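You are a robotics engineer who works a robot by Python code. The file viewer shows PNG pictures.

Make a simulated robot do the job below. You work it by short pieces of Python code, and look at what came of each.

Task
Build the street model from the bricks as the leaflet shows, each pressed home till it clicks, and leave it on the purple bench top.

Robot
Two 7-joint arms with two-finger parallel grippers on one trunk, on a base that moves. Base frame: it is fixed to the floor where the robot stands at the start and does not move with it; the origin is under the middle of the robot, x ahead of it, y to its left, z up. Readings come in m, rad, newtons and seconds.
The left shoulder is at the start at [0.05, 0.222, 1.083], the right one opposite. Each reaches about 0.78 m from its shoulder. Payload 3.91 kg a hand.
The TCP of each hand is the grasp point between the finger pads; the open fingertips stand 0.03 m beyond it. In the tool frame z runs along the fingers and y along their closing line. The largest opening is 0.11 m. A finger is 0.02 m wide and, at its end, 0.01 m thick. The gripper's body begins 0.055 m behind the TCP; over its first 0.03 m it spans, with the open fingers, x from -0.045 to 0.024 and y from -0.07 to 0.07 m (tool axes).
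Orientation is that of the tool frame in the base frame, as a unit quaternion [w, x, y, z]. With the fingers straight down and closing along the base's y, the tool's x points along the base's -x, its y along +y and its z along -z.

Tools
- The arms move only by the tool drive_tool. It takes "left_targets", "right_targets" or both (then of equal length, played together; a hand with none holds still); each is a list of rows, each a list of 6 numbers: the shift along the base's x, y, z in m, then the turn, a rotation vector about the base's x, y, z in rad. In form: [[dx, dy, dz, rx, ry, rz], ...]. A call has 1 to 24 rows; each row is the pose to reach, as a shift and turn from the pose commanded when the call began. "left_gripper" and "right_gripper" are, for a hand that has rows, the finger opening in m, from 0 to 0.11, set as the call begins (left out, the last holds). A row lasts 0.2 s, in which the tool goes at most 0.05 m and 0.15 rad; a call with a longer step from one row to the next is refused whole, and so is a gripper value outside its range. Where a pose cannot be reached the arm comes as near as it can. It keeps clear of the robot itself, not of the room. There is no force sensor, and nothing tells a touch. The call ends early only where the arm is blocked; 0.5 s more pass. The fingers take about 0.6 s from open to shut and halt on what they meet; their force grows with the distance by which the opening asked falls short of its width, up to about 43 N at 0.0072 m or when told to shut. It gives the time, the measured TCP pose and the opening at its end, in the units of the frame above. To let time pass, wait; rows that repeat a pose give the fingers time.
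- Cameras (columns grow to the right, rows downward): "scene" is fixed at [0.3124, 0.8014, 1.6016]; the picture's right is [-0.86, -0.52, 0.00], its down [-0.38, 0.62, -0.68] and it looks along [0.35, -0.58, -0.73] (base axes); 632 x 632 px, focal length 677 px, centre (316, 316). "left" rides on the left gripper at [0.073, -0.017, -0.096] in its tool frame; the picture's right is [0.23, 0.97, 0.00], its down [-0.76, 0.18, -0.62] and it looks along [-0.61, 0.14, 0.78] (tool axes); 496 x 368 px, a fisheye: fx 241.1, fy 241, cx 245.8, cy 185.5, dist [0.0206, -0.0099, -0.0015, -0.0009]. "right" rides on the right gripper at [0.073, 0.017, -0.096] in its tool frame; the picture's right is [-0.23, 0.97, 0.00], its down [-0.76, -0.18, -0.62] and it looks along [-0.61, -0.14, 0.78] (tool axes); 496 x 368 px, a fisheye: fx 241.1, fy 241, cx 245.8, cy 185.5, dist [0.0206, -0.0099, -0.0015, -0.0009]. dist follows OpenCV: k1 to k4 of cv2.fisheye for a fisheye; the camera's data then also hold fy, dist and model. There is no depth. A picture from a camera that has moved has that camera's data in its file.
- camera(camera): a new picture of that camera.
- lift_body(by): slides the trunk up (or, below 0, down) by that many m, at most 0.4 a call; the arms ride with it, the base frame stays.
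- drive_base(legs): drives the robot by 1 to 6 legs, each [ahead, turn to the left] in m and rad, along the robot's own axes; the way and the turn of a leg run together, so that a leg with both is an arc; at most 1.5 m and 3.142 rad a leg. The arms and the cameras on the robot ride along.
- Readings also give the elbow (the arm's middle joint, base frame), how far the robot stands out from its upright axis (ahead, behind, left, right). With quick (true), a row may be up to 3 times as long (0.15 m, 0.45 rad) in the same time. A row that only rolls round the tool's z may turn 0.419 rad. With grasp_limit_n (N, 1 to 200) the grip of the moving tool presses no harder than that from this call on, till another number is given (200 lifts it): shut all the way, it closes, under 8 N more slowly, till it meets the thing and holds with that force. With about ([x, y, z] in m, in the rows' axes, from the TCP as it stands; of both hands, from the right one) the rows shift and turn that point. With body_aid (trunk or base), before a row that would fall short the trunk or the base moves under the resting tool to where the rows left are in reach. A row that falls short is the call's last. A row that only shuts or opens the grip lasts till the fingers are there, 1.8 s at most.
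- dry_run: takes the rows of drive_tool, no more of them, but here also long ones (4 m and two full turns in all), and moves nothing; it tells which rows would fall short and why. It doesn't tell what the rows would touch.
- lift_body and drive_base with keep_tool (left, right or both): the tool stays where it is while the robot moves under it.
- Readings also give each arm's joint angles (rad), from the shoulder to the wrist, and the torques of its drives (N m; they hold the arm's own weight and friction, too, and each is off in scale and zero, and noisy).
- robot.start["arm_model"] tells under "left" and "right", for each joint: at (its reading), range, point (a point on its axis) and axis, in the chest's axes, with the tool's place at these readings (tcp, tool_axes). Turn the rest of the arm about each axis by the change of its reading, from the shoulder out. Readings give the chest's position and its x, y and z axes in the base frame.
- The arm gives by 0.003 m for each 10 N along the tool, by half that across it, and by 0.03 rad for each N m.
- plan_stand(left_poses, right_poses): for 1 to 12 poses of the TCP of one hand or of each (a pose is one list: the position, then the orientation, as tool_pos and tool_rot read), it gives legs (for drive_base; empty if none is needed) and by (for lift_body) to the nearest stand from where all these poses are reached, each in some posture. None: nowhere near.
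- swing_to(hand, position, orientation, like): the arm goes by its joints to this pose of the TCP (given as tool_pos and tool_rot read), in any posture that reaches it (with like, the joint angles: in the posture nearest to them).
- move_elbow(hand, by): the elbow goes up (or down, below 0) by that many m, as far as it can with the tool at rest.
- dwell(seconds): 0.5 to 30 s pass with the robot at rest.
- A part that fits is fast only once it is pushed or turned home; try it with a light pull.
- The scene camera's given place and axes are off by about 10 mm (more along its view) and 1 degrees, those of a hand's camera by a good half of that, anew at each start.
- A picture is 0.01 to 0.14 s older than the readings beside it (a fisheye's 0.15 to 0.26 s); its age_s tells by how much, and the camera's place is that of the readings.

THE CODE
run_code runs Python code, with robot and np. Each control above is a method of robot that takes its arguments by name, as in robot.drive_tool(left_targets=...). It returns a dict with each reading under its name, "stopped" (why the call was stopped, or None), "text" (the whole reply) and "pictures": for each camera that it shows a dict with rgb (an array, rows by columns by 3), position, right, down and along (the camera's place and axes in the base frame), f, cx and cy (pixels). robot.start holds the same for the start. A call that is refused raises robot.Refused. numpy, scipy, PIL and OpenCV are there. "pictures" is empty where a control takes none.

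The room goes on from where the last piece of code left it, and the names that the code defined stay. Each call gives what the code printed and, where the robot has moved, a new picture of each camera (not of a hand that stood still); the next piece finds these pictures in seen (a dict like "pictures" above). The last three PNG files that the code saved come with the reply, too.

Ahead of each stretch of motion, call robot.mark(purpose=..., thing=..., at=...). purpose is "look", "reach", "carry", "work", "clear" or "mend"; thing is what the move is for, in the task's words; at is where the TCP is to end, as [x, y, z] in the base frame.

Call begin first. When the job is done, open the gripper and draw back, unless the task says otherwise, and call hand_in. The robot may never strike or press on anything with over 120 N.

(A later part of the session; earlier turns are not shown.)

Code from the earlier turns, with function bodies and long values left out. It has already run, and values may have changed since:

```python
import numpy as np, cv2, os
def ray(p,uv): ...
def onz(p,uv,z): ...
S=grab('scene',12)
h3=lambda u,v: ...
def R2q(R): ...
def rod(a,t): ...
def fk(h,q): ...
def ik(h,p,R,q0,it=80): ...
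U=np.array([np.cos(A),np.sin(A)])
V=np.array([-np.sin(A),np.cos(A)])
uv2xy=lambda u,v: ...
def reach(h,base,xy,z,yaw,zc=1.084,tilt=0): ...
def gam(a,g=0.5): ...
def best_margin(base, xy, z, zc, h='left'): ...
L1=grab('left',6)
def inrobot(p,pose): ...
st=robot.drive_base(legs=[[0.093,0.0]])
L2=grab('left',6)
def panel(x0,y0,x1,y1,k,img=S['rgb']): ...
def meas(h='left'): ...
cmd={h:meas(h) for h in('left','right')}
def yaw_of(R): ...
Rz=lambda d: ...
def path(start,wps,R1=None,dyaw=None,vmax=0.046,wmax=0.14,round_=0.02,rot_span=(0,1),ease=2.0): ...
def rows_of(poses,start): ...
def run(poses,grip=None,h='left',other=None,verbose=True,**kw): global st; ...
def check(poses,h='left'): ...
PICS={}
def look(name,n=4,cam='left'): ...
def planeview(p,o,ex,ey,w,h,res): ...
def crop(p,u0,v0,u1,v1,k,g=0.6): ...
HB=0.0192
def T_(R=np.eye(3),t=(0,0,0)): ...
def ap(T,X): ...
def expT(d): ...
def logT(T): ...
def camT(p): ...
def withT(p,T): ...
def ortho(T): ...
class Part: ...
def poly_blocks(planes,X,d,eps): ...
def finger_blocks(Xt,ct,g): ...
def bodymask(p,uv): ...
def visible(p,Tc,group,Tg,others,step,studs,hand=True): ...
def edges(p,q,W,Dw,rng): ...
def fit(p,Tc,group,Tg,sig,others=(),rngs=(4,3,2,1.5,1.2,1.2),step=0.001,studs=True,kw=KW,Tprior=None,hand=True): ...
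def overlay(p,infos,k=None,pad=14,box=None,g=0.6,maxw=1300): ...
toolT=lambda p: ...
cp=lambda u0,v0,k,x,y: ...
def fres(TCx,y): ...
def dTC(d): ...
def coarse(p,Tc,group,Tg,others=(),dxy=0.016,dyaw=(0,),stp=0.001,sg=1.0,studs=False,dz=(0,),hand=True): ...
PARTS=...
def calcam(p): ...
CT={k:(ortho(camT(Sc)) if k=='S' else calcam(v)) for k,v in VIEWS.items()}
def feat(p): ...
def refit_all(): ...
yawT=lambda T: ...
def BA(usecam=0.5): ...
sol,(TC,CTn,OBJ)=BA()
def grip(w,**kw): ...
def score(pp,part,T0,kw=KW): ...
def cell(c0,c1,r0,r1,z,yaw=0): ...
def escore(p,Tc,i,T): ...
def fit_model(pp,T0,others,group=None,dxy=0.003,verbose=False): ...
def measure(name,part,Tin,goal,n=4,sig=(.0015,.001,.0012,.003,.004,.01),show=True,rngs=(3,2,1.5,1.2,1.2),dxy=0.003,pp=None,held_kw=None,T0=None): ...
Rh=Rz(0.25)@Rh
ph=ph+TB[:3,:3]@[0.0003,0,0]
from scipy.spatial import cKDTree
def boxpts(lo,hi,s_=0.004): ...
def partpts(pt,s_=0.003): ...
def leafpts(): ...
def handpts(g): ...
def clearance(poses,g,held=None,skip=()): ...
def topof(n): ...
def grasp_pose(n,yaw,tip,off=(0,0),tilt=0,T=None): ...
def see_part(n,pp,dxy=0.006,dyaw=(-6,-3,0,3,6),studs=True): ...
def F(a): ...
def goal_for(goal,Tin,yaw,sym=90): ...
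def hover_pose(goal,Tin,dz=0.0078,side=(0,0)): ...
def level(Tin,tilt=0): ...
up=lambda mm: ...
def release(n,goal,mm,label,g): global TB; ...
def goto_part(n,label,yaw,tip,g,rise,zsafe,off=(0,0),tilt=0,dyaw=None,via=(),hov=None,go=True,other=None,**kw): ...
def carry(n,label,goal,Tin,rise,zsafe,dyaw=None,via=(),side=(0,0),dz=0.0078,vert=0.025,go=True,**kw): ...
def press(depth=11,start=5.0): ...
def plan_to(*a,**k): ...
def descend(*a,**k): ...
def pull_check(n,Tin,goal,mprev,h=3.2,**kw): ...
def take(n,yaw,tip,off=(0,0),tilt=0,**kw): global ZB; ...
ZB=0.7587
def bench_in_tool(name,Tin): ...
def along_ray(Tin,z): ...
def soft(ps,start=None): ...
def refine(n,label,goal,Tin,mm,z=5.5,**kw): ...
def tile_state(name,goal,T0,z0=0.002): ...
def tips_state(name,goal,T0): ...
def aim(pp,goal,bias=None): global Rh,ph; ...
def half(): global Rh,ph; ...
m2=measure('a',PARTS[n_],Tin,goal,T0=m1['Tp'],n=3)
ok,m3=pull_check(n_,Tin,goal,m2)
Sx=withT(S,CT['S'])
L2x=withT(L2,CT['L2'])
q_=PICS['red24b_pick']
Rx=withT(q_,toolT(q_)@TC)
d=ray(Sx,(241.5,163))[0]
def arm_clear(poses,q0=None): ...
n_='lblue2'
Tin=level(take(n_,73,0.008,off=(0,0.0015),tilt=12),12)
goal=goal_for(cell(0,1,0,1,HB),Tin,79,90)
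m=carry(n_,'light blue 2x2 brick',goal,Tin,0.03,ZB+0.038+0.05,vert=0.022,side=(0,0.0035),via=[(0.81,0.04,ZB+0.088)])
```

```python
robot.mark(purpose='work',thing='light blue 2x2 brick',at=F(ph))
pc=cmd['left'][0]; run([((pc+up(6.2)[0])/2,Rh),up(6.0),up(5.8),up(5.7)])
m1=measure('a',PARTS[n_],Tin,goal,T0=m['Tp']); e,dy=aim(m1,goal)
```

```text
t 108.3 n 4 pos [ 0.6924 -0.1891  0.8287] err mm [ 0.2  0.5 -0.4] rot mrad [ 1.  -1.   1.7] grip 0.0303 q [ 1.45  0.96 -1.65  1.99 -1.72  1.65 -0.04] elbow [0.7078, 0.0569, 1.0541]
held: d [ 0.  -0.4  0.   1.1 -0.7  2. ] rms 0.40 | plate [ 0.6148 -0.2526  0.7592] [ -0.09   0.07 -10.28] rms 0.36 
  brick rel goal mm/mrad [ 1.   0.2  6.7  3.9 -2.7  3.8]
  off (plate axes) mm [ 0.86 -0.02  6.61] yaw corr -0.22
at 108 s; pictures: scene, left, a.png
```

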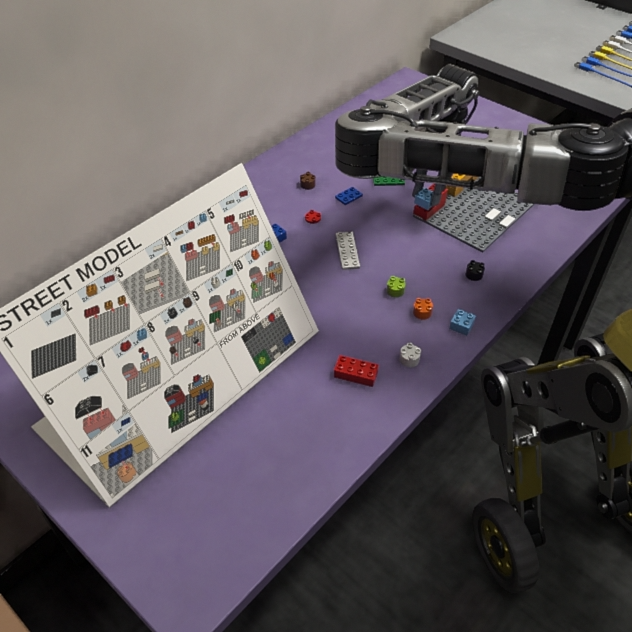

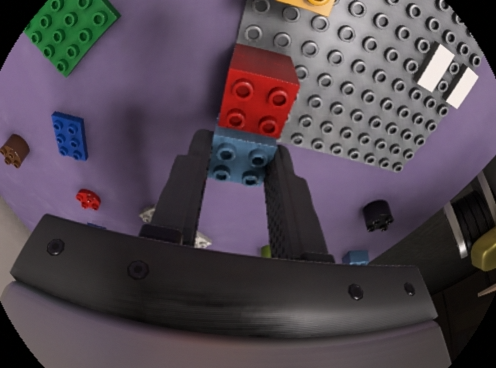

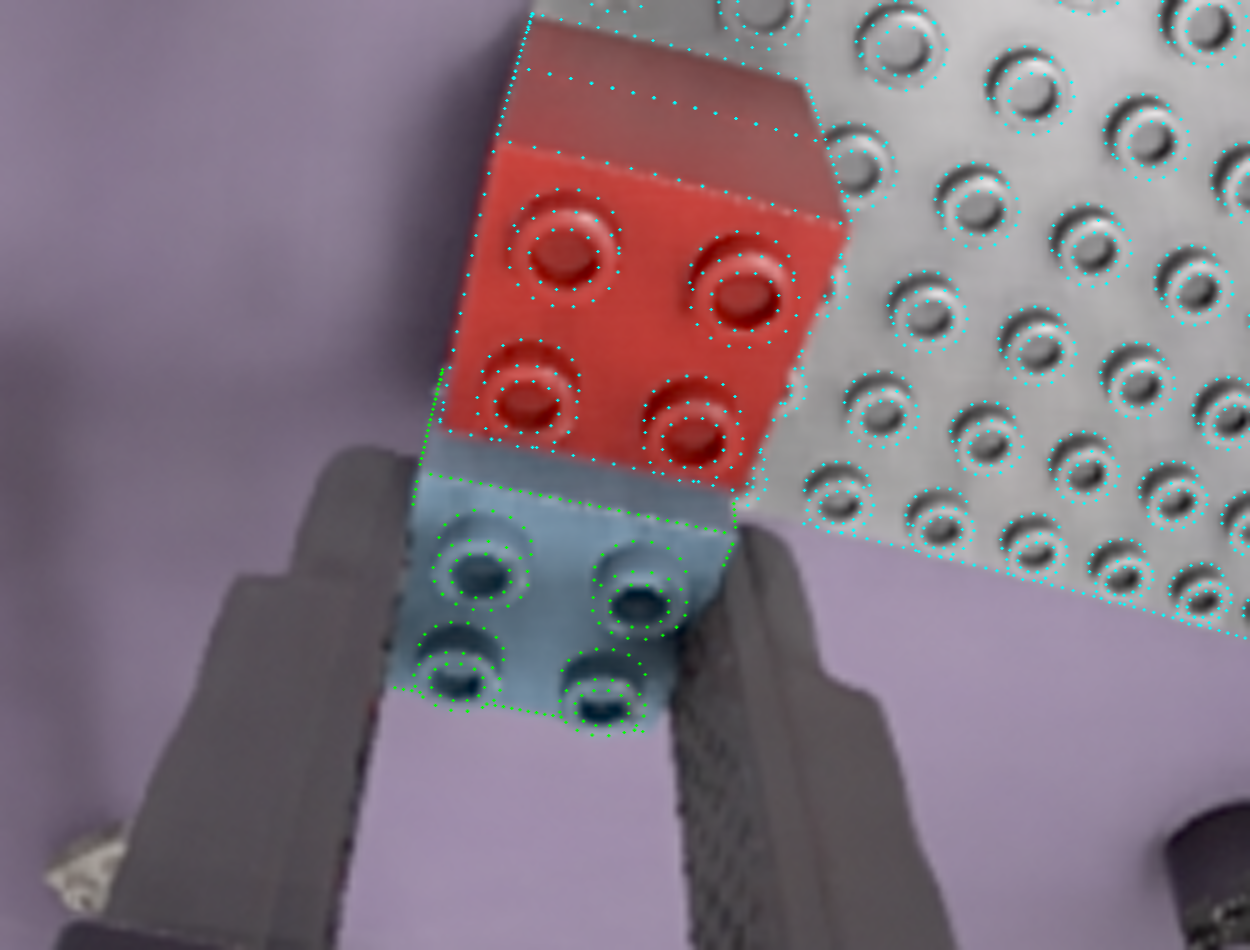

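```python
m1,e,dy=refine(n_,'light blue 2x2 brick',goal,Tin,m1,z=5.2,show=False)
if np.hypot(*e[:2])<0.6 and abs(dy)<0.7:
    half(); press(11,start=4.7); m2=measure('a',PARTS[n_],Tin,goal,T0=m1['Tp'],n=3)
```

```text
t 109.0 n 3 pos [ 0.6921 -0.1895  0.8275] err mm [ 0.7 -0.  -0.2] rot mrad [ 3.8 -1.3  5.5] grip 0.0303 q [ 1.44  0.96 -1.65  1.98 -1.72  1.65 -0.04] elbow [0.7049, 0.0552, 1.0533]
held: d [-0.  -0.3 -0.   0.9 -1.1  2.6] rms 0.42 | plate [ 0.615  -0.2527  0.7593] [  0.07   0.09 -10.23] rms 0.37 
  brick rel goal mm/mrad [ 0.5  0.   5.2  3.7 -3.3  3.7]
  off (plate axes) mm [ 0.37 -0.19  5.11] yaw corr -0.21
t 110.7 n 8 pos [ 0.692  -0.1891  0.8223] err mm [ 0.8  0.2 10.7] rot mrad [ 2.2 -4.9  2.6] grip 0.0303 q [ 1.43  0.95 -1.65  1.97 -1.73  1.64 -0.04] elbow [0.7066, 0.0576, 1.0534]
  torques [2.28, -1.41, 0.72, -0.54, -0.46, -2.28, 0.03]
held: d [ 0.1 -0.4  0.1 -0.2 -2.1  5.3] rms 0.40 | plate [ 0.6152 -0.2522  0.7595] [-1.100e-01  1.000e-02 -1.054e+01] rms 0.37 
  brick rel goal mm/mrad [ 0.1 -0.   0.1  4.8 -6.7  7. ]
at 111 s; pictures: scene, left, a.png
```

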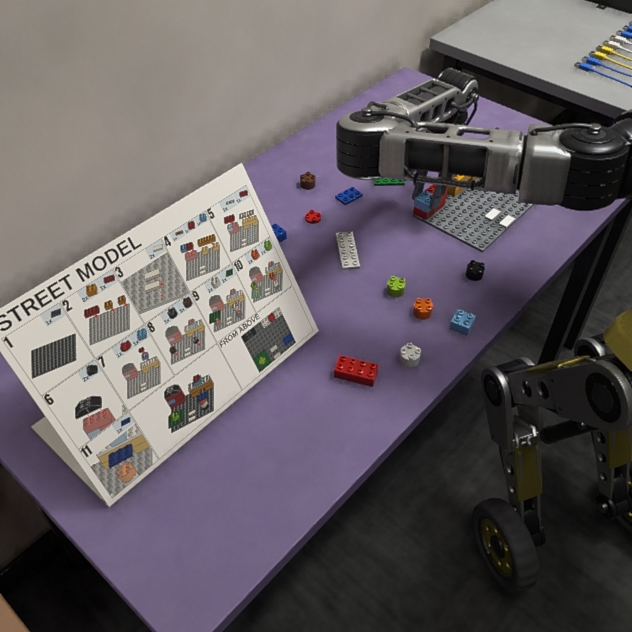

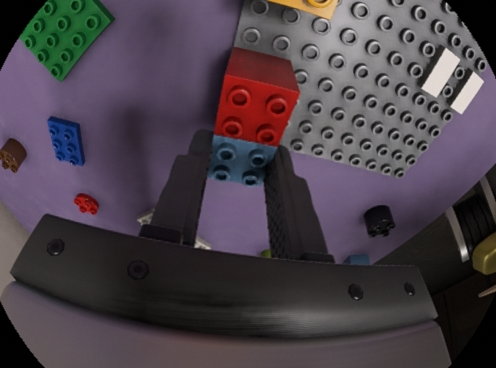

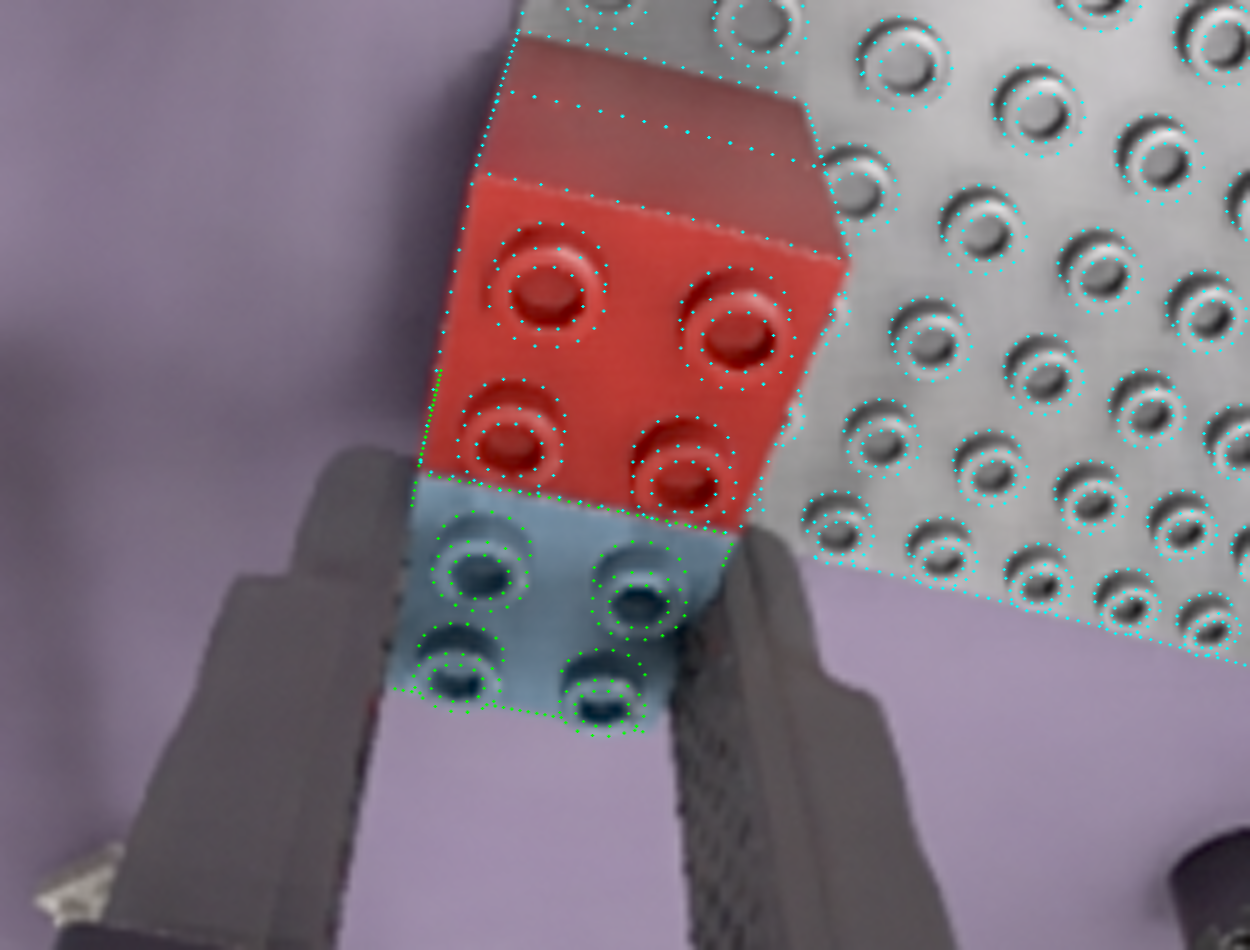

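```python
ok,m3=pull_check(n_,Tin,goal,m2)
if ok:
    release(n_,goal,m3,'light blue 2x2 brick',0.052)
    pp=goto_part('white26','white 2x6 plate',127,0.0015,0.052,0.028,ZB+0.03+0.06,hov=0.018)
```

```text
t 111.8 n 4 pos [ 0.6931 -0.1889  0.8243] err mm [ 1.9  0.4 -1.5] rot mrad [ 6.5 -4.2  5.6] grip 0.0303 q [ 1.44  0.96 -1.65  1.98 -1.73  1.65 -0.03] elbow [0.704, 0.0577, 1.0522]
held: d [ 0.1 -0.4  0.2  0.3 -1.7  2.7] rms 0.37 | plate [ 0.6167 -0.2519  0.7605] [  0.42  -0.15 -10.29] rms 0.39 
  brick rel goal mm/mrad [ 0.1 -0.1  0.2 -0.  -2.   2.9]
  gap change in the pull 0.11 mm, hand rose 2.0
t 112.3 n 1 pos [ 0.692  -0.1889  0.8221] err mm [ 0.8  0.4 -0.7] rot mrad [ 1.  -0.7  4.6] grip 0.0303 q [ 1.43  0.96 -1.65  1.98 -1.73  1.64 -0.04] elbow [0.705, 0.0539, 1.0499]
t 112.9 n 1 pos [ 0.692  -0.1889  0.8223] err mm [ 0.8  0.4 -0.5] rot mrad [ 1.2 -0.3  0.2] grip 0.0523 q [ 1.43  0.96 -1.65  1.98 -1.73  1.64 -0.04] elbow [0.705, 0.0539, 1.0499]
12 every row is in reach | 0:on:lblue2 9, 1:on:lblue2 11, 2:on:lblue2 13, 8:white26 16, 9:white26 14, 10:white26 14, 11:white26 14, 12:white26 10
t 115.4 n 12 pos [ 0.7689 -0.0178  0.8081] err mm [-0.4  0.8 -0.1] rot mrad [4.5 0.  1.8] grip 0.0523 q [ 1.35  1.58 -1.63  1.95 -1.68  1.31  0.14] elbow [0.6178, 0.2124, 1.0751]
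white26 [ 0.7683 -0.0186  0.7597] yaw 37.3 rms 0.30 moved mm [-1.   0.   2.3]
at 115 s; pictures: scene, left, a.png
```

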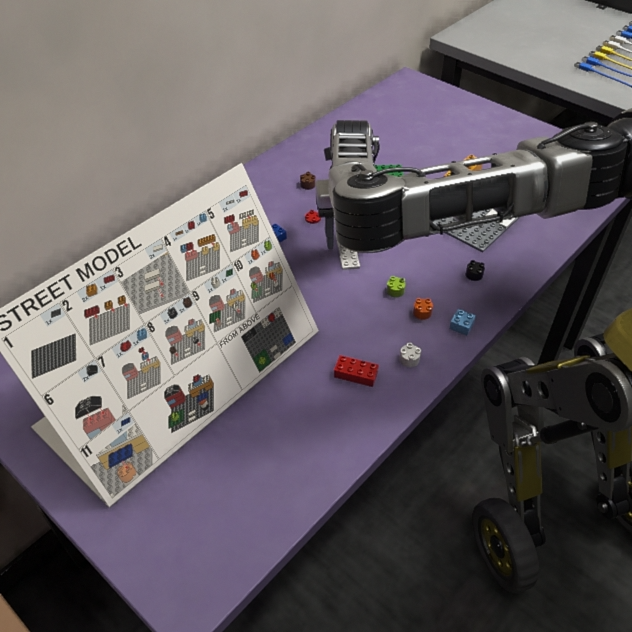

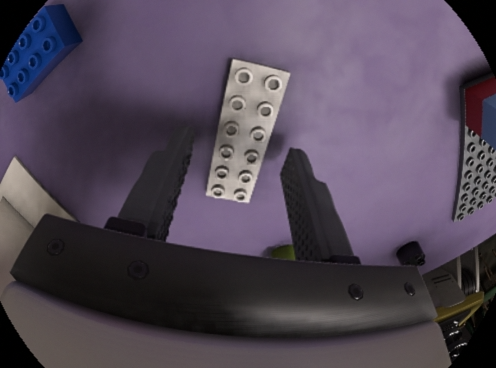

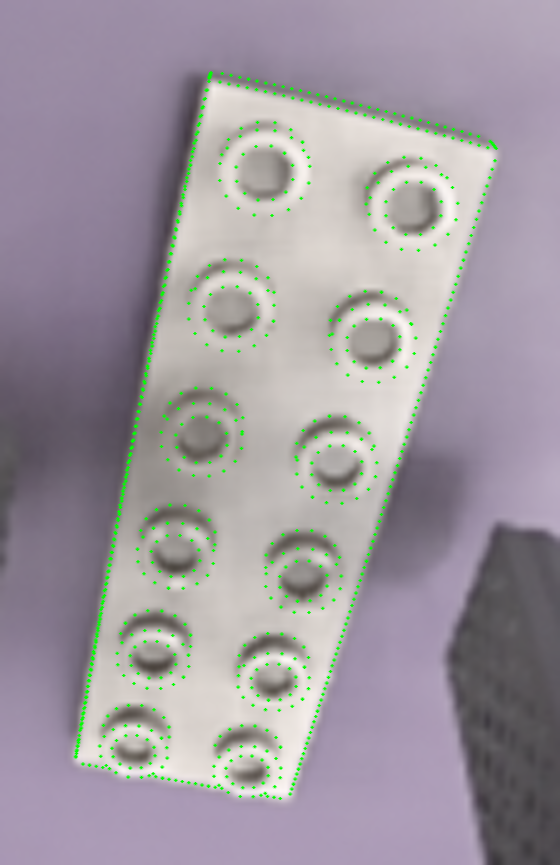

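```python
n_='white26'; Tin=level(take(n_,127,0.001))
goal=goal_for(cell(6,11,0,1,2*HB),Tin,79,180)
m=carry(n_,'white 2x6 plate',goal,Tin,0.035,ZB+0.031+0.072,vert=0.016)
if m is not None and np.abs(m['rel'][:2,3]).max()<0.004:
    m1,e,dy=refine(n_,'white 2x6 plate',goal,Tin,m)
```

```text
t 116.3 n 4 pos [ 0.7691 -0.0179  0.7903] err mm [ 0.4  1.6 -0.5] rot mrad [2.7 0.9 0.9] grip 0.0523 q [ 1.31  1.56 -1.66  1.93 -1.7   1.25  0.14] elbow [0.6175, 0.21, 1.0735]
t 116.9 n 1 pos [ 0.769  -0.0179  0.7904] err mm [ 0.3  1.6 -0.4] rot mrad [2.7 0.9 0.9] grip 0.0305 q [ 1.31  1.56 -1.66  1.93 -1.7   1.25  0.14] elbow [0.6175, 0.21, 1.0735]
open: in tool [-0.3 -0.2 31.4] ideal [ 0.  0. 31.] z 0.7589 rms 0.29
shut: in tool [-0.3  0.2 31. ] d [-0.2 -0.   0.4  1.8 -0.7  0.9] rms 0.32
13 every row is in reach yaw 80 | 8:on:yel26 18, 9:on:yel26 6, 10:on:yel26 4, 11:on:yel26 3, 12:on:yel26 3
t 119.7 n 13 pos [ 0.671  -0.3114  0.843 ] err mm [-0.2 -0.5  0.4] rot mrad [-0.5 -5.6  1.9] grip 0.0305 q [ 1.46  0.68 -1.6   1.78 -1.68  1.5   0.04] elbow [0.7111, -0.0255, 1.0538]
held: d [ 0.1 -0.  -0.   3.2 -0.6  0.3] rms 0.38 | plate [ 0.615  -0.253   0.7597] [  0.05   0.1  -10.27] rms 0.43 
  brick rel goal mm/mrad [ 1.5  0.8  7.6  2.8 -8.   2. ]
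  off (plate axes) mm [1.39 0.64 7.63] yaw corr -0.12
t 120.4 n 3 pos [ 0.6692 -0.3116  0.841 ] err mm [-0.6 -0.3  0.5] rot mrad [-0.5 -5.6  4. ] grip 0.0305 q [ 1.46  0.68 -1.6   1.78 -1.68  1.5   0.04] elbow [0.7126, -0.0253, 1.0516]
held: d [ 0.1 -0.   0.   3.6 -0.2  1. ] rms 0.36 | plate [ 0.614  -0.2526  0.7598] [ -0.02   0.1  -10.32] rms 0.43 
  brick rel goal mm/mrad [ 0.8  0.1  5.5  4.5 -7.6  3.5]
  off (plate axes) mm [ 0.73 -0.13  5.46] yaw corr -0.20
at 120 s; pictures: scene, left, grasp.png, a.png
```

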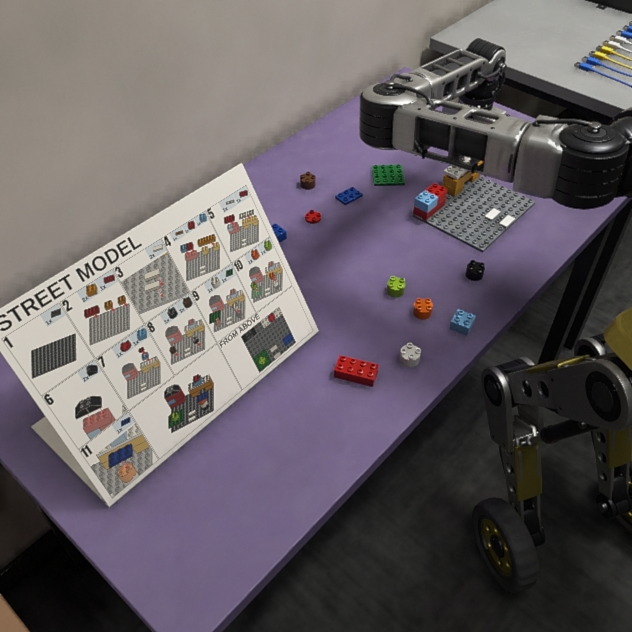

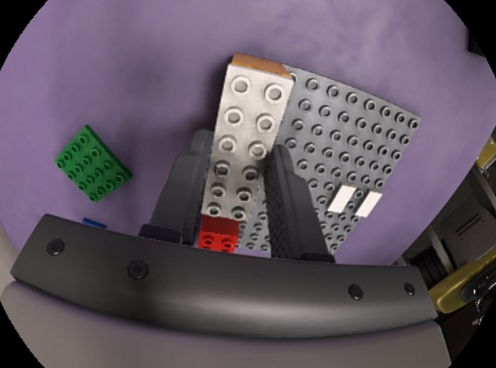

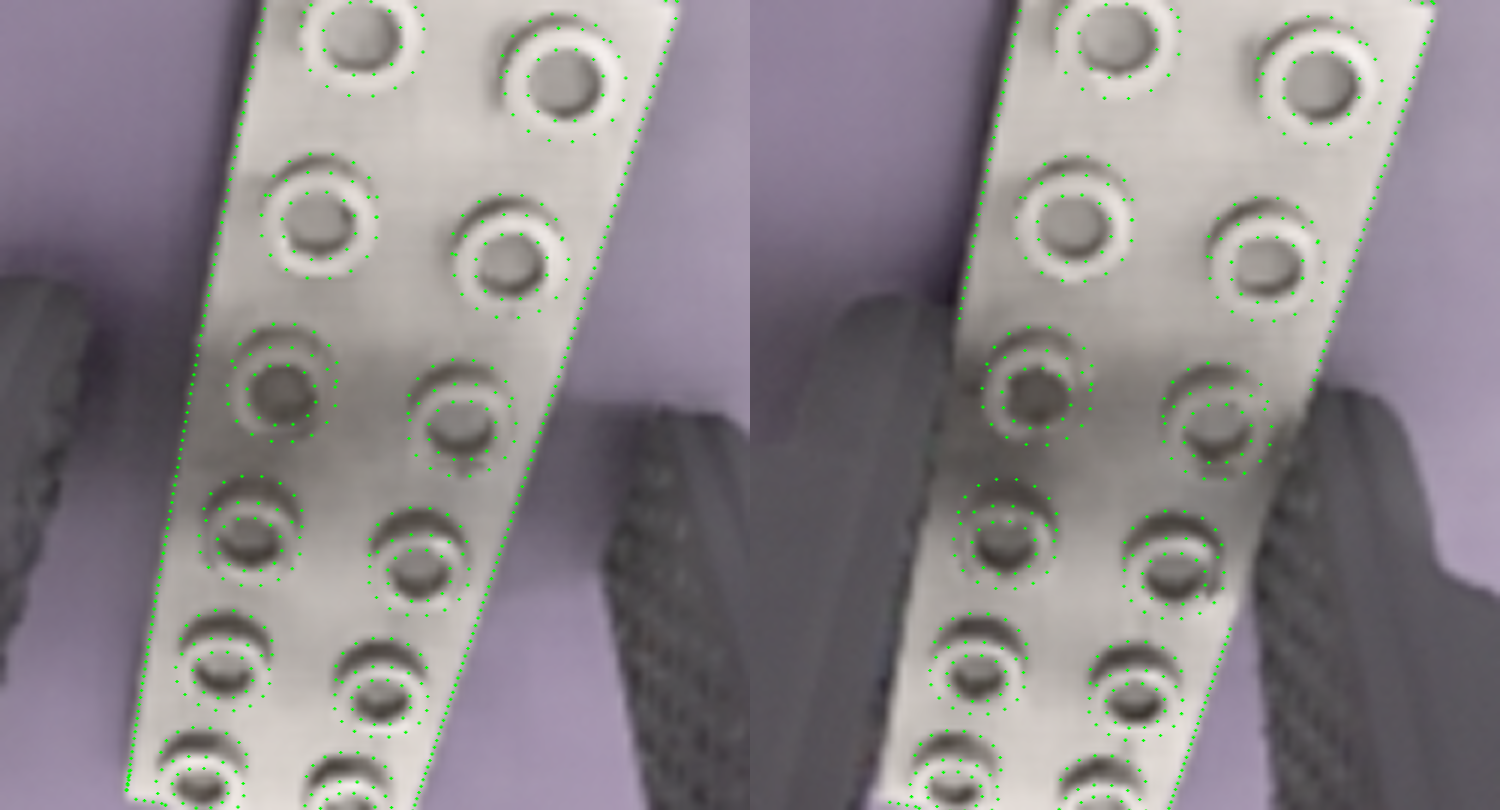

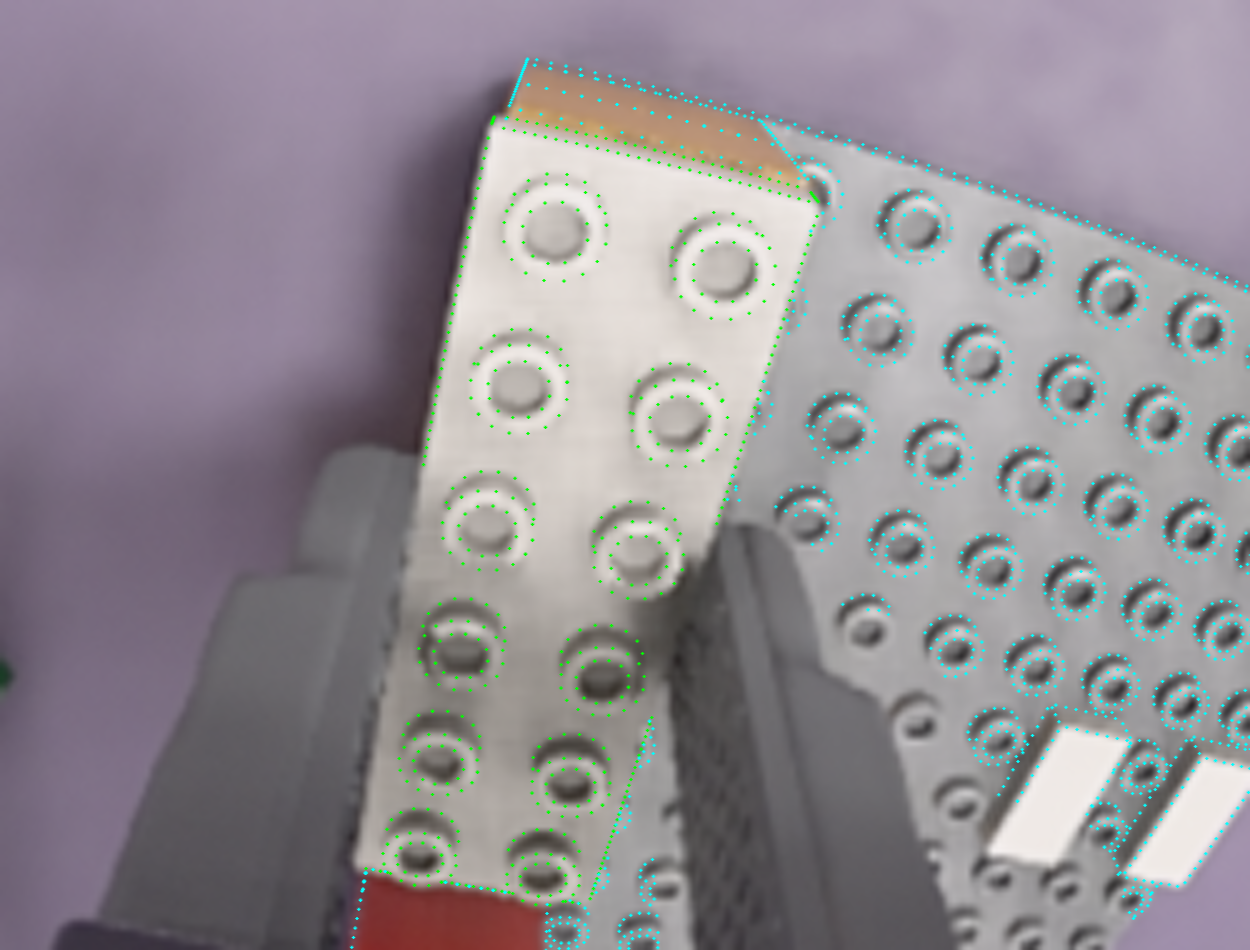

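```python
run([up(5.2),up(4.9),up(4.8)]); m1=measure('a',PARTS[n_],Tin,goal,T0=m1['Tp'],show=False,n=3); e,dy=aim(m1,goal)
if np.hypot(*e[:2])<0.6 and abs(dy)<0.5:
    half(); press(19,start=4.5); m2=measure('a',PARTS[n_],Tin,goal,T0=m1['Tp'],n=3)
```

```text
t 121.1 n 3 pos [ 0.6709 -0.3108  0.8388] err mm [ 1.9  0.2 -1. ] rot mrad [-0.5 -5.6 -1. ] grip 0.0305 q [ 1.46  0.68 -1.6   1.79 -1.68  1.49  0.03] elbow [0.71, -0.0256, 1.0559]
held: d [ 0.1 -0.1  0.   3.  -0.3  0.6] rms 0.35 | plate [ 0.6162 -0.2527  0.7576] [  0.05   0.13 -10.3 ] rms 0.42 
  brick rel goal mm/mrad [ 0.1  0.9  5.6  2.7 -8.2 -5.7]
  off (plate axes) mm [-0.01  0.65  5.56] yaw corr 0.33
at 121 s; pictures: scene
```

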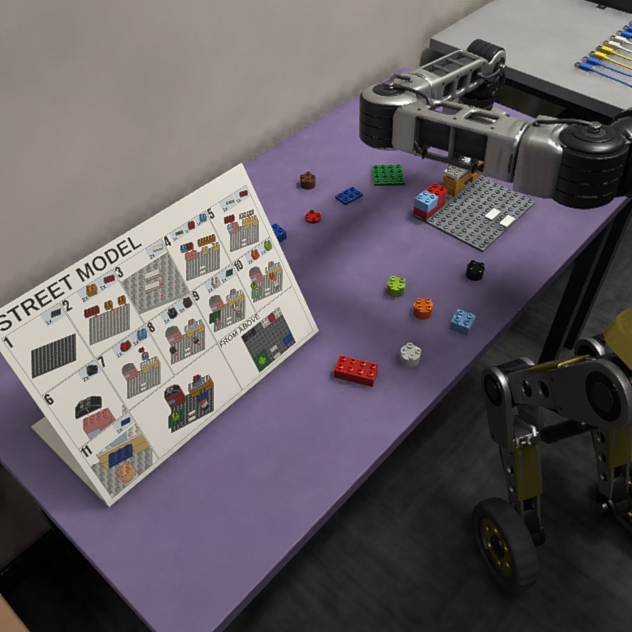

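```python
def part_corr(k):
    global ph,Rh
    pc,Rc=cmd['left']; ph=np.r_[pc[:2]+(ph[:2]-pc[:2])*k,ph[2]]; Rh=Rz(yawT(T_(Rh@Rc.T))*k)@Rc
part_corr(0.7); press(19,start=4.9); m2=measure('a',PARTS[n_],Tin,goal,T0=m1['Tp'],n=3)
```

```text
t 123.0 n 9 pos [ 0.6686 -0.3115  0.8351] err mm [-0.4 -0.  19.8] rot mrad [-3.6 -8.2 -2.1] grip 0.0305 q [ 1.44  0.67 -1.6   1.77 -1.7   1.48  0.03] elbow [0.7136, -0.0265, 1.0505]
  torques [-2.37, -1.89, -4.15, -1.63, -0.89, -2.18, 0.1]
held: d [ 0.3 -0.1  0.2  3.1 -0.7 -3.5] rms 0.38 | plate [ 0.6147 -0.2521  0.7591] [ -0.04   0.15 -10.58] rms 0.42 
  brick rel goal mm/mrad [  0.1  -0.3   0.5   1.9 -12.   -2. ]
at 123 s; pictures: scene, left, a.png
```

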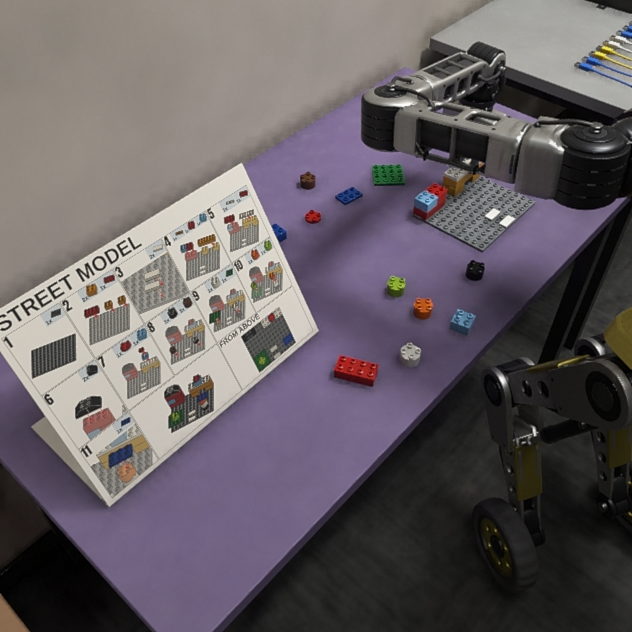

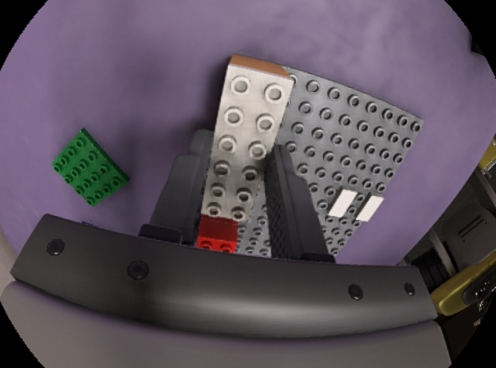

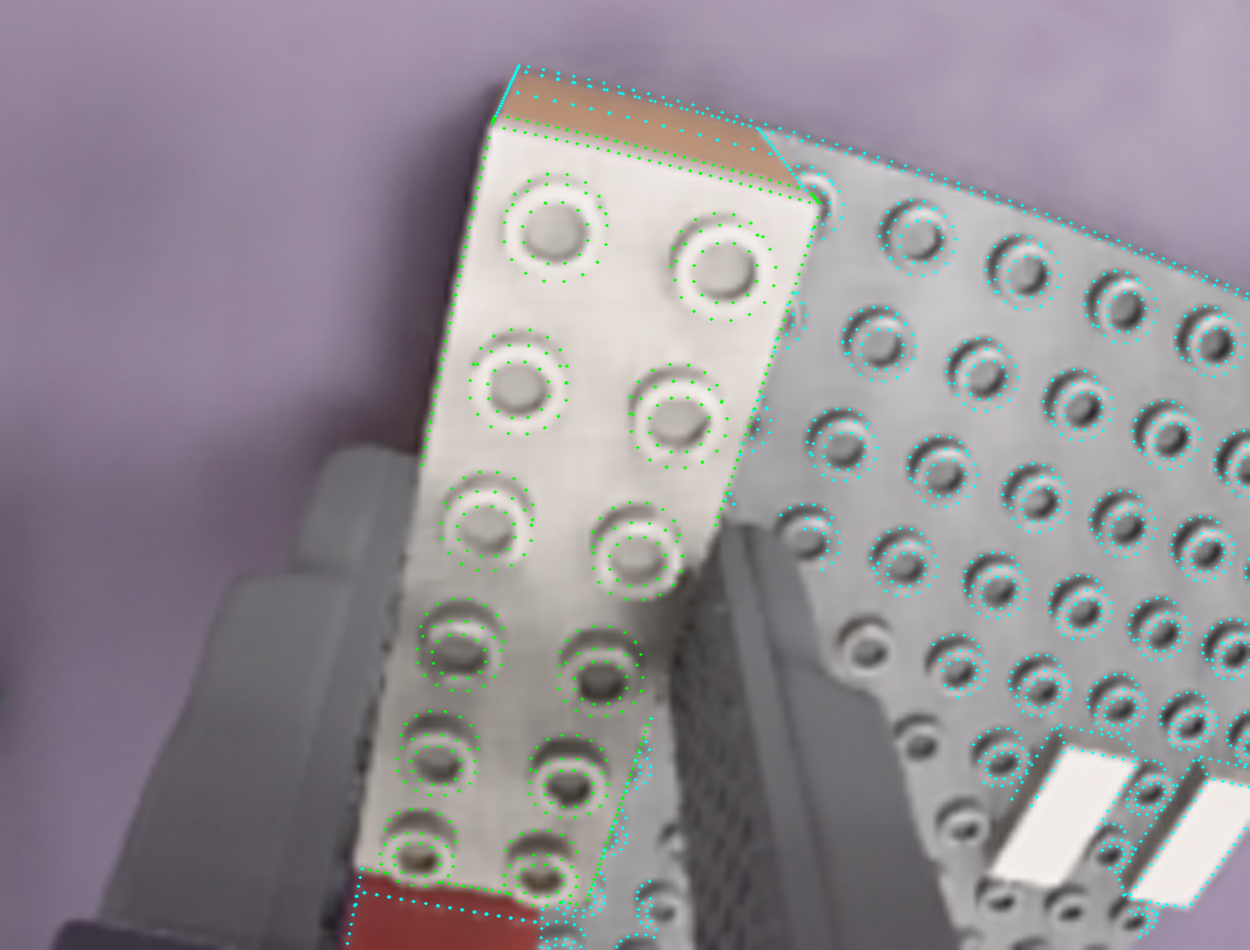

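```python
ok,m3=pull_check(n_,Tin,goal,m2)
if ok:
    release(n_,goal,m3,'white 2x6 plate',0.052)
    pp=goto_part('red24a','red 2x4 brick',14,0.006,0.052,0.018,ZB+0.03+0.07,via=[(0.64,-0.08,ZB+0.10)])
```

```text
t 124.0 n 4 pos [ 0.6698 -0.3113  0.8369] err mm [ 0.8  0.2 -0.6] rot mrad [ 2.6 -3.1 -2.1] grip 0.0305 q [ 1.45  0.68 -1.6   1.78 -1.69  1.49  0.04] elbow [0.7115, -0.031, 1.0505]
held: d [ 0.2 -0.1  0.3  3.6  0.1 -2.7] rms 0.37 | plate [ 0.6156 -0.2514  0.7614] [  0.25   0.41 -10.62] rms 0.43 
  brick rel goal mm/mrad [ 0.  -0.3  0.6  2.3 -9.6 -0.6]
  gap change in the pull 0.06 mm, hand rose 1.8
t 124.6 n 1 pos [ 0.6695 -0.3117  0.8356] err mm [ 0.5 -0.2  1.1] rot mrad [-1.8 -4.1  0.7] grip 0.0305 q [ 1.44  0.68 -1.6   1.78 -1.69  1.49  0.04] elbow [0.7145, -0.029, 1.0495]
t 125.2 n 1 pos [ 0.6703 -0.3123  0.8336] err mm [ 1.3 -0.8 -0.9] rot mrad [ 4.1 -1.8 -0.6] grip 0.0514 q [ 1.44  0.67 -1.6   1.78 -1.69  1.49  0.04] elbow [0.7103, -0.0329, 1.0486]
17 every row is in reach | 0:on:white26 8, 1:on:white26 12, 2:on:white26 16, 13:red24a 17, 14:red24a 16, 15:red24a 16, 16:red24a 16, 17:red24a 10
t 128.7 n 17 pos [0.6171 0.2259 0.8219] err mm [ 1.   1.  -1.5] rot mrad [-1.5 -4.2 -0.9] grip 0.0514 q [ 1.33  2.52 -1.8   2.15 -1.61  1.14 -2.62] elbow [0.3583, 0.2823, 1.1318]
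red24a [0.6166 0.2242 0.7572] yaw -76.6 rms 0.26 moved mm [ 0.6 -0.6 -0.2]
at 129 s; pictures: scene, left, a.png
```

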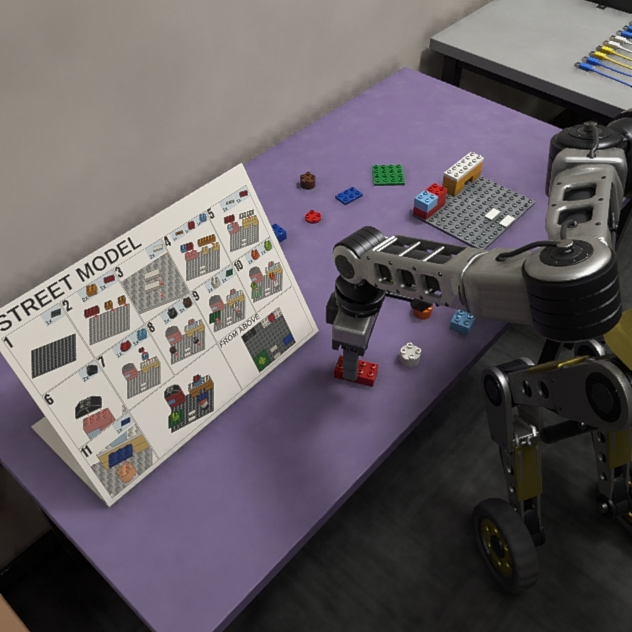

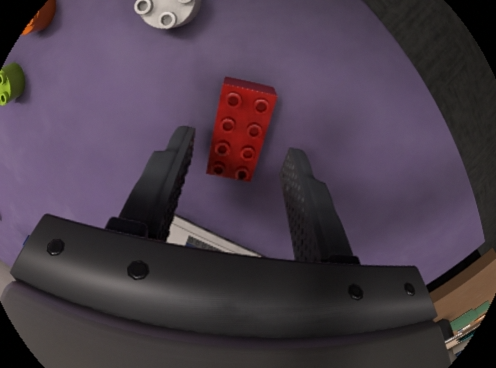

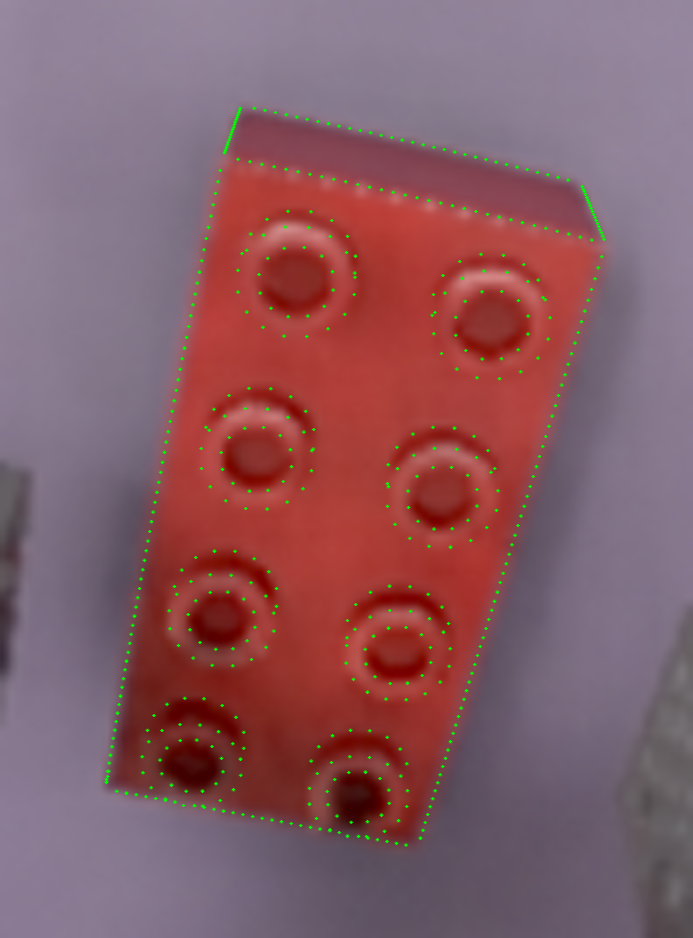

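```python
n_='red24a'; Tin=level(take(n_,14,0.006))
goal=goal_for(cell(0,3,0,1,2*HB),Tin,79,180)
m=carry(n_,'red 2x4 brick',goal,Tin,0.035,ZB+0.036+0.072,vert=0.016,via=[(0.66,0.0,ZB+0.10)])
if m is not None and np.abs(m['rel'][:2,3]).max()<0.004:
    m1,e,dy=refine(n_,'red 2x4 brick',goal,Tin,m)
```

```text
t 129.8 n 5 pos [0.6161 0.2221 0.794 ] err mm [ 0.5 -1.1 -0.7] rot mrad [1.5 4.2 4.4] grip 0.0514 q [ 1.19  2.43 -1.88  2.12 -1.61  0.95 -2.57] elbow [0.3893, 0.2797, 1.1548]
t 130.8 n 1 pos [0.6159 0.2225 0.7939] err mm [ 0.3 -0.7 -0.8] rot mrad [1.5 4.2 4.4] grip 0.0305 q [ 1.19  2.43 -1.88  2.12 -1.61  0.95 -2.57] elbow [0.3893, 0.2797, 1.1548]
open: in tool [-0.6  1.  35.2] ideal [ 0.  0. 36.] z 0.7588 rms 0.30
shut: in tool [-0.5  0.1 34.7] d [-0.1 -0.1  0.6  5.8 -1.5  0.2] rms 0.30
16 every row is in reach yaw 79 | 11:on:red22 18, 12:on:lblue2 6, 13:on:lblue2 4, 14:on:lblue2 3, 15:on:red22 3
t 134.1 n 16 pos [ 0.69   -0.2005  0.8459] err mm [-0.3  0.3 -0.4] rot mrad [-2.8  0.3  1.3] grip 0.0305 q [ 1.14  1.04 -1.21  2.05 -1.77  1.65 -0.12] elbow [0.6906, 0.0877, 1.0163]
held: d [ 0.1 -0.2  0.1  4.5 -3.2  1.3] rms 0.32 | plate [ 0.6149 -0.2531  0.7591] [ -0.09  -0.06 -10.51] rms 0.36 
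  brick rel goal mm/mrad [ 0.3  1.6  7.4  3.2 -2.4  0.8]
  off (plate axes) mm [0.16 1.36 7.44] yaw corr -0.05
t 134.8 n 3 pos [ 0.6895 -0.2019  0.8443] err mm [-0.4  0.2 -0. ] rot mrad [-1.5 -1.3 -0.7] grip 0.0305 q [ 1.14  1.04 -1.22  2.05 -1.77  1.65 -0.11] elbow [0.6954, 0.0858, 1.015]
held: d [ 0.1 -0.2  0.1  4.3 -3.4  1.2] rms 0.32 | plate [ 0.6149 -0.2528  0.7589] [  0.    -0.14 -10.57] rms 0.36 
  brick rel goal mm/mrad [ 0.1 -0.   5.9  3.  -2.4 -1.1]
  off (plate axes) mm [ 0.01 -0.23  5.95] yaw corr 0.06
at 135 s; pictures: scene, left, grasp.png, a.png
```

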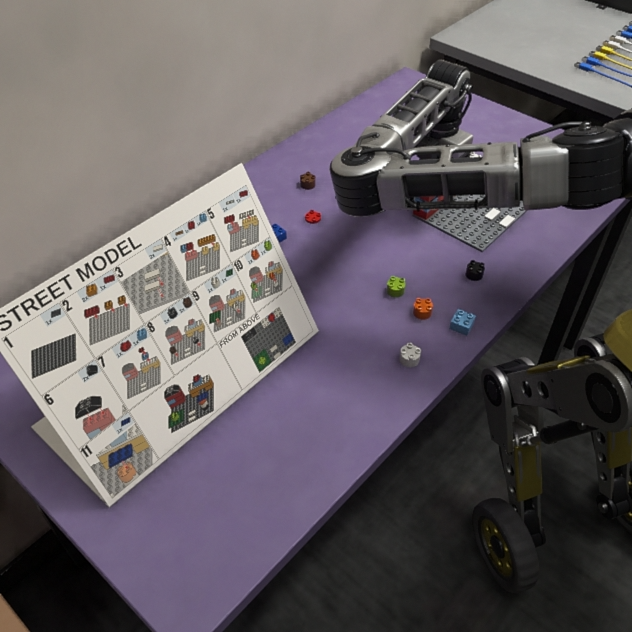

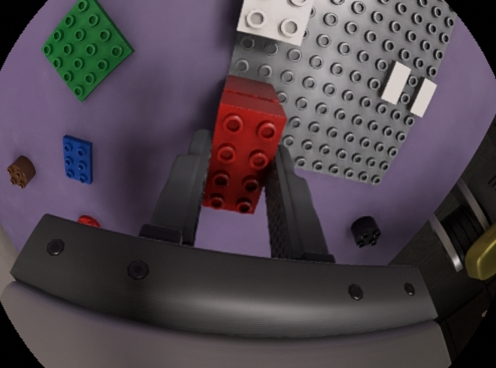

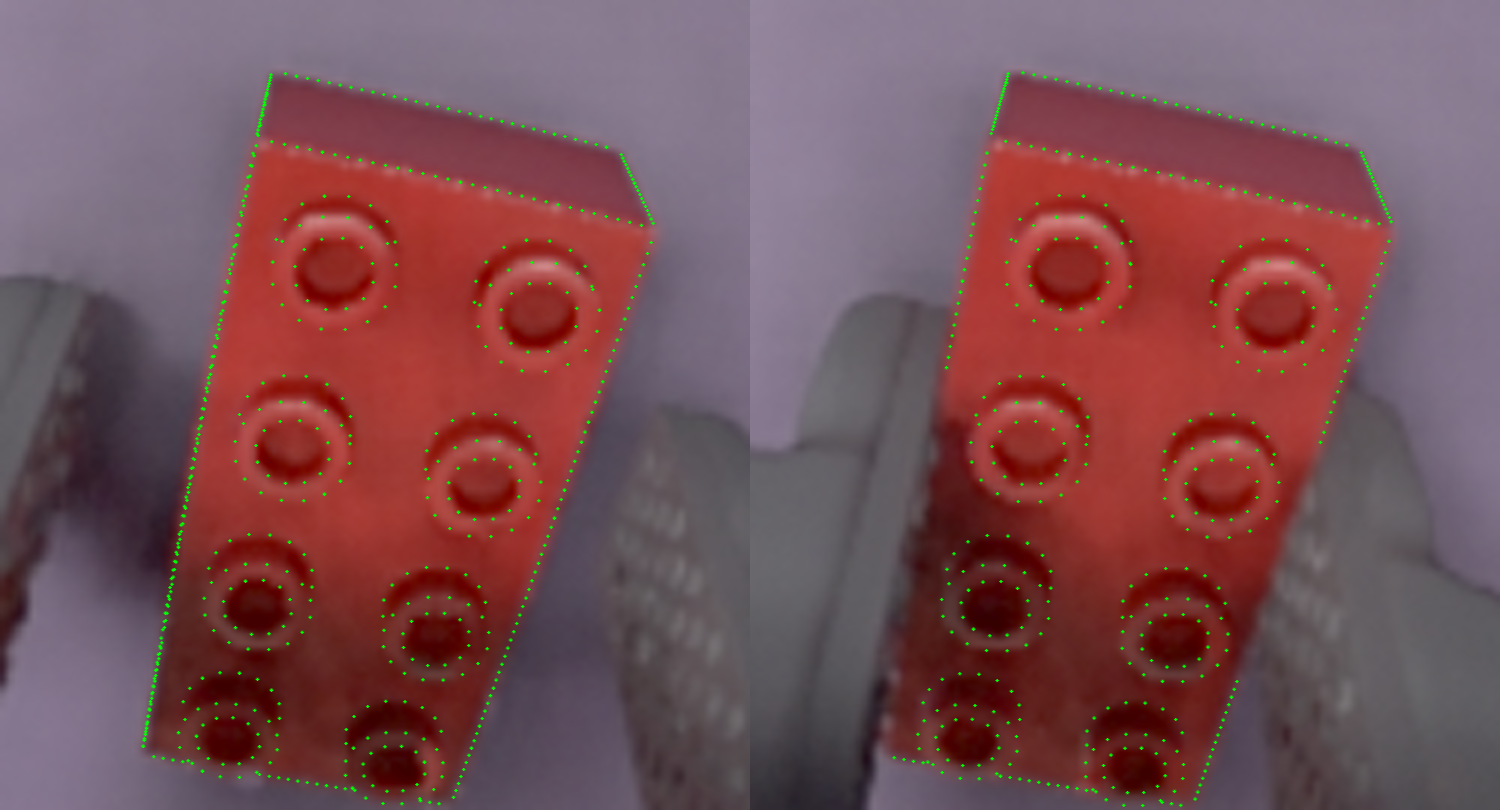

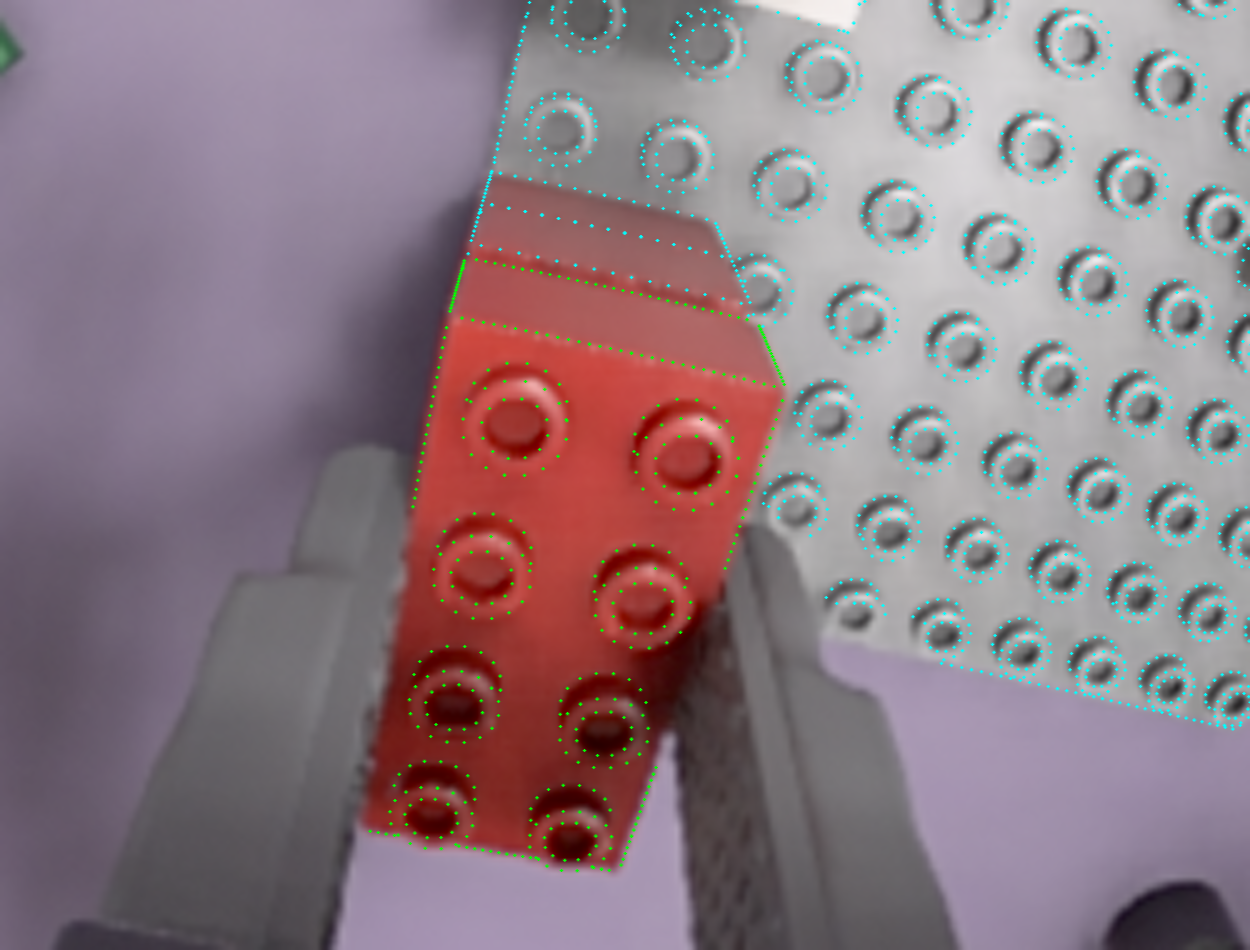

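```python
part_corr(0.5); press(16); m2=measure('a',PARTS[n_],Tin,goal,T0=m1['Tp'],n=3)
```

```text
t 136.7 n 9 pos [ 0.6908 -0.2017  0.8384] err mm [ 0.9  0.3 16. ] rot mrad [-3.3 -5.4 -1.2] grip 0.0305 q [ 1.12  1.03 -1.22  2.04 -1.79  1.63 -0.12] elbow [0.6902, 0.0856, 1.01]
  torques [-1.86, 0.43, -3.63, -0.66, -0.58, -1.2, 0.02]
held: d [ 0.1 -0.3  0.2  3.9 -3.7  0.4] rms 0.34 | plate [ 0.6161 -0.2526  0.7593] [ -0.     0.04 -10.69] rms 0.36 
  brick rel goal mm/mrad [  0.1  -0.   -0.1   1.6 -10.3   0.2]
at 137 s; pictures: scene, left, a.png
```

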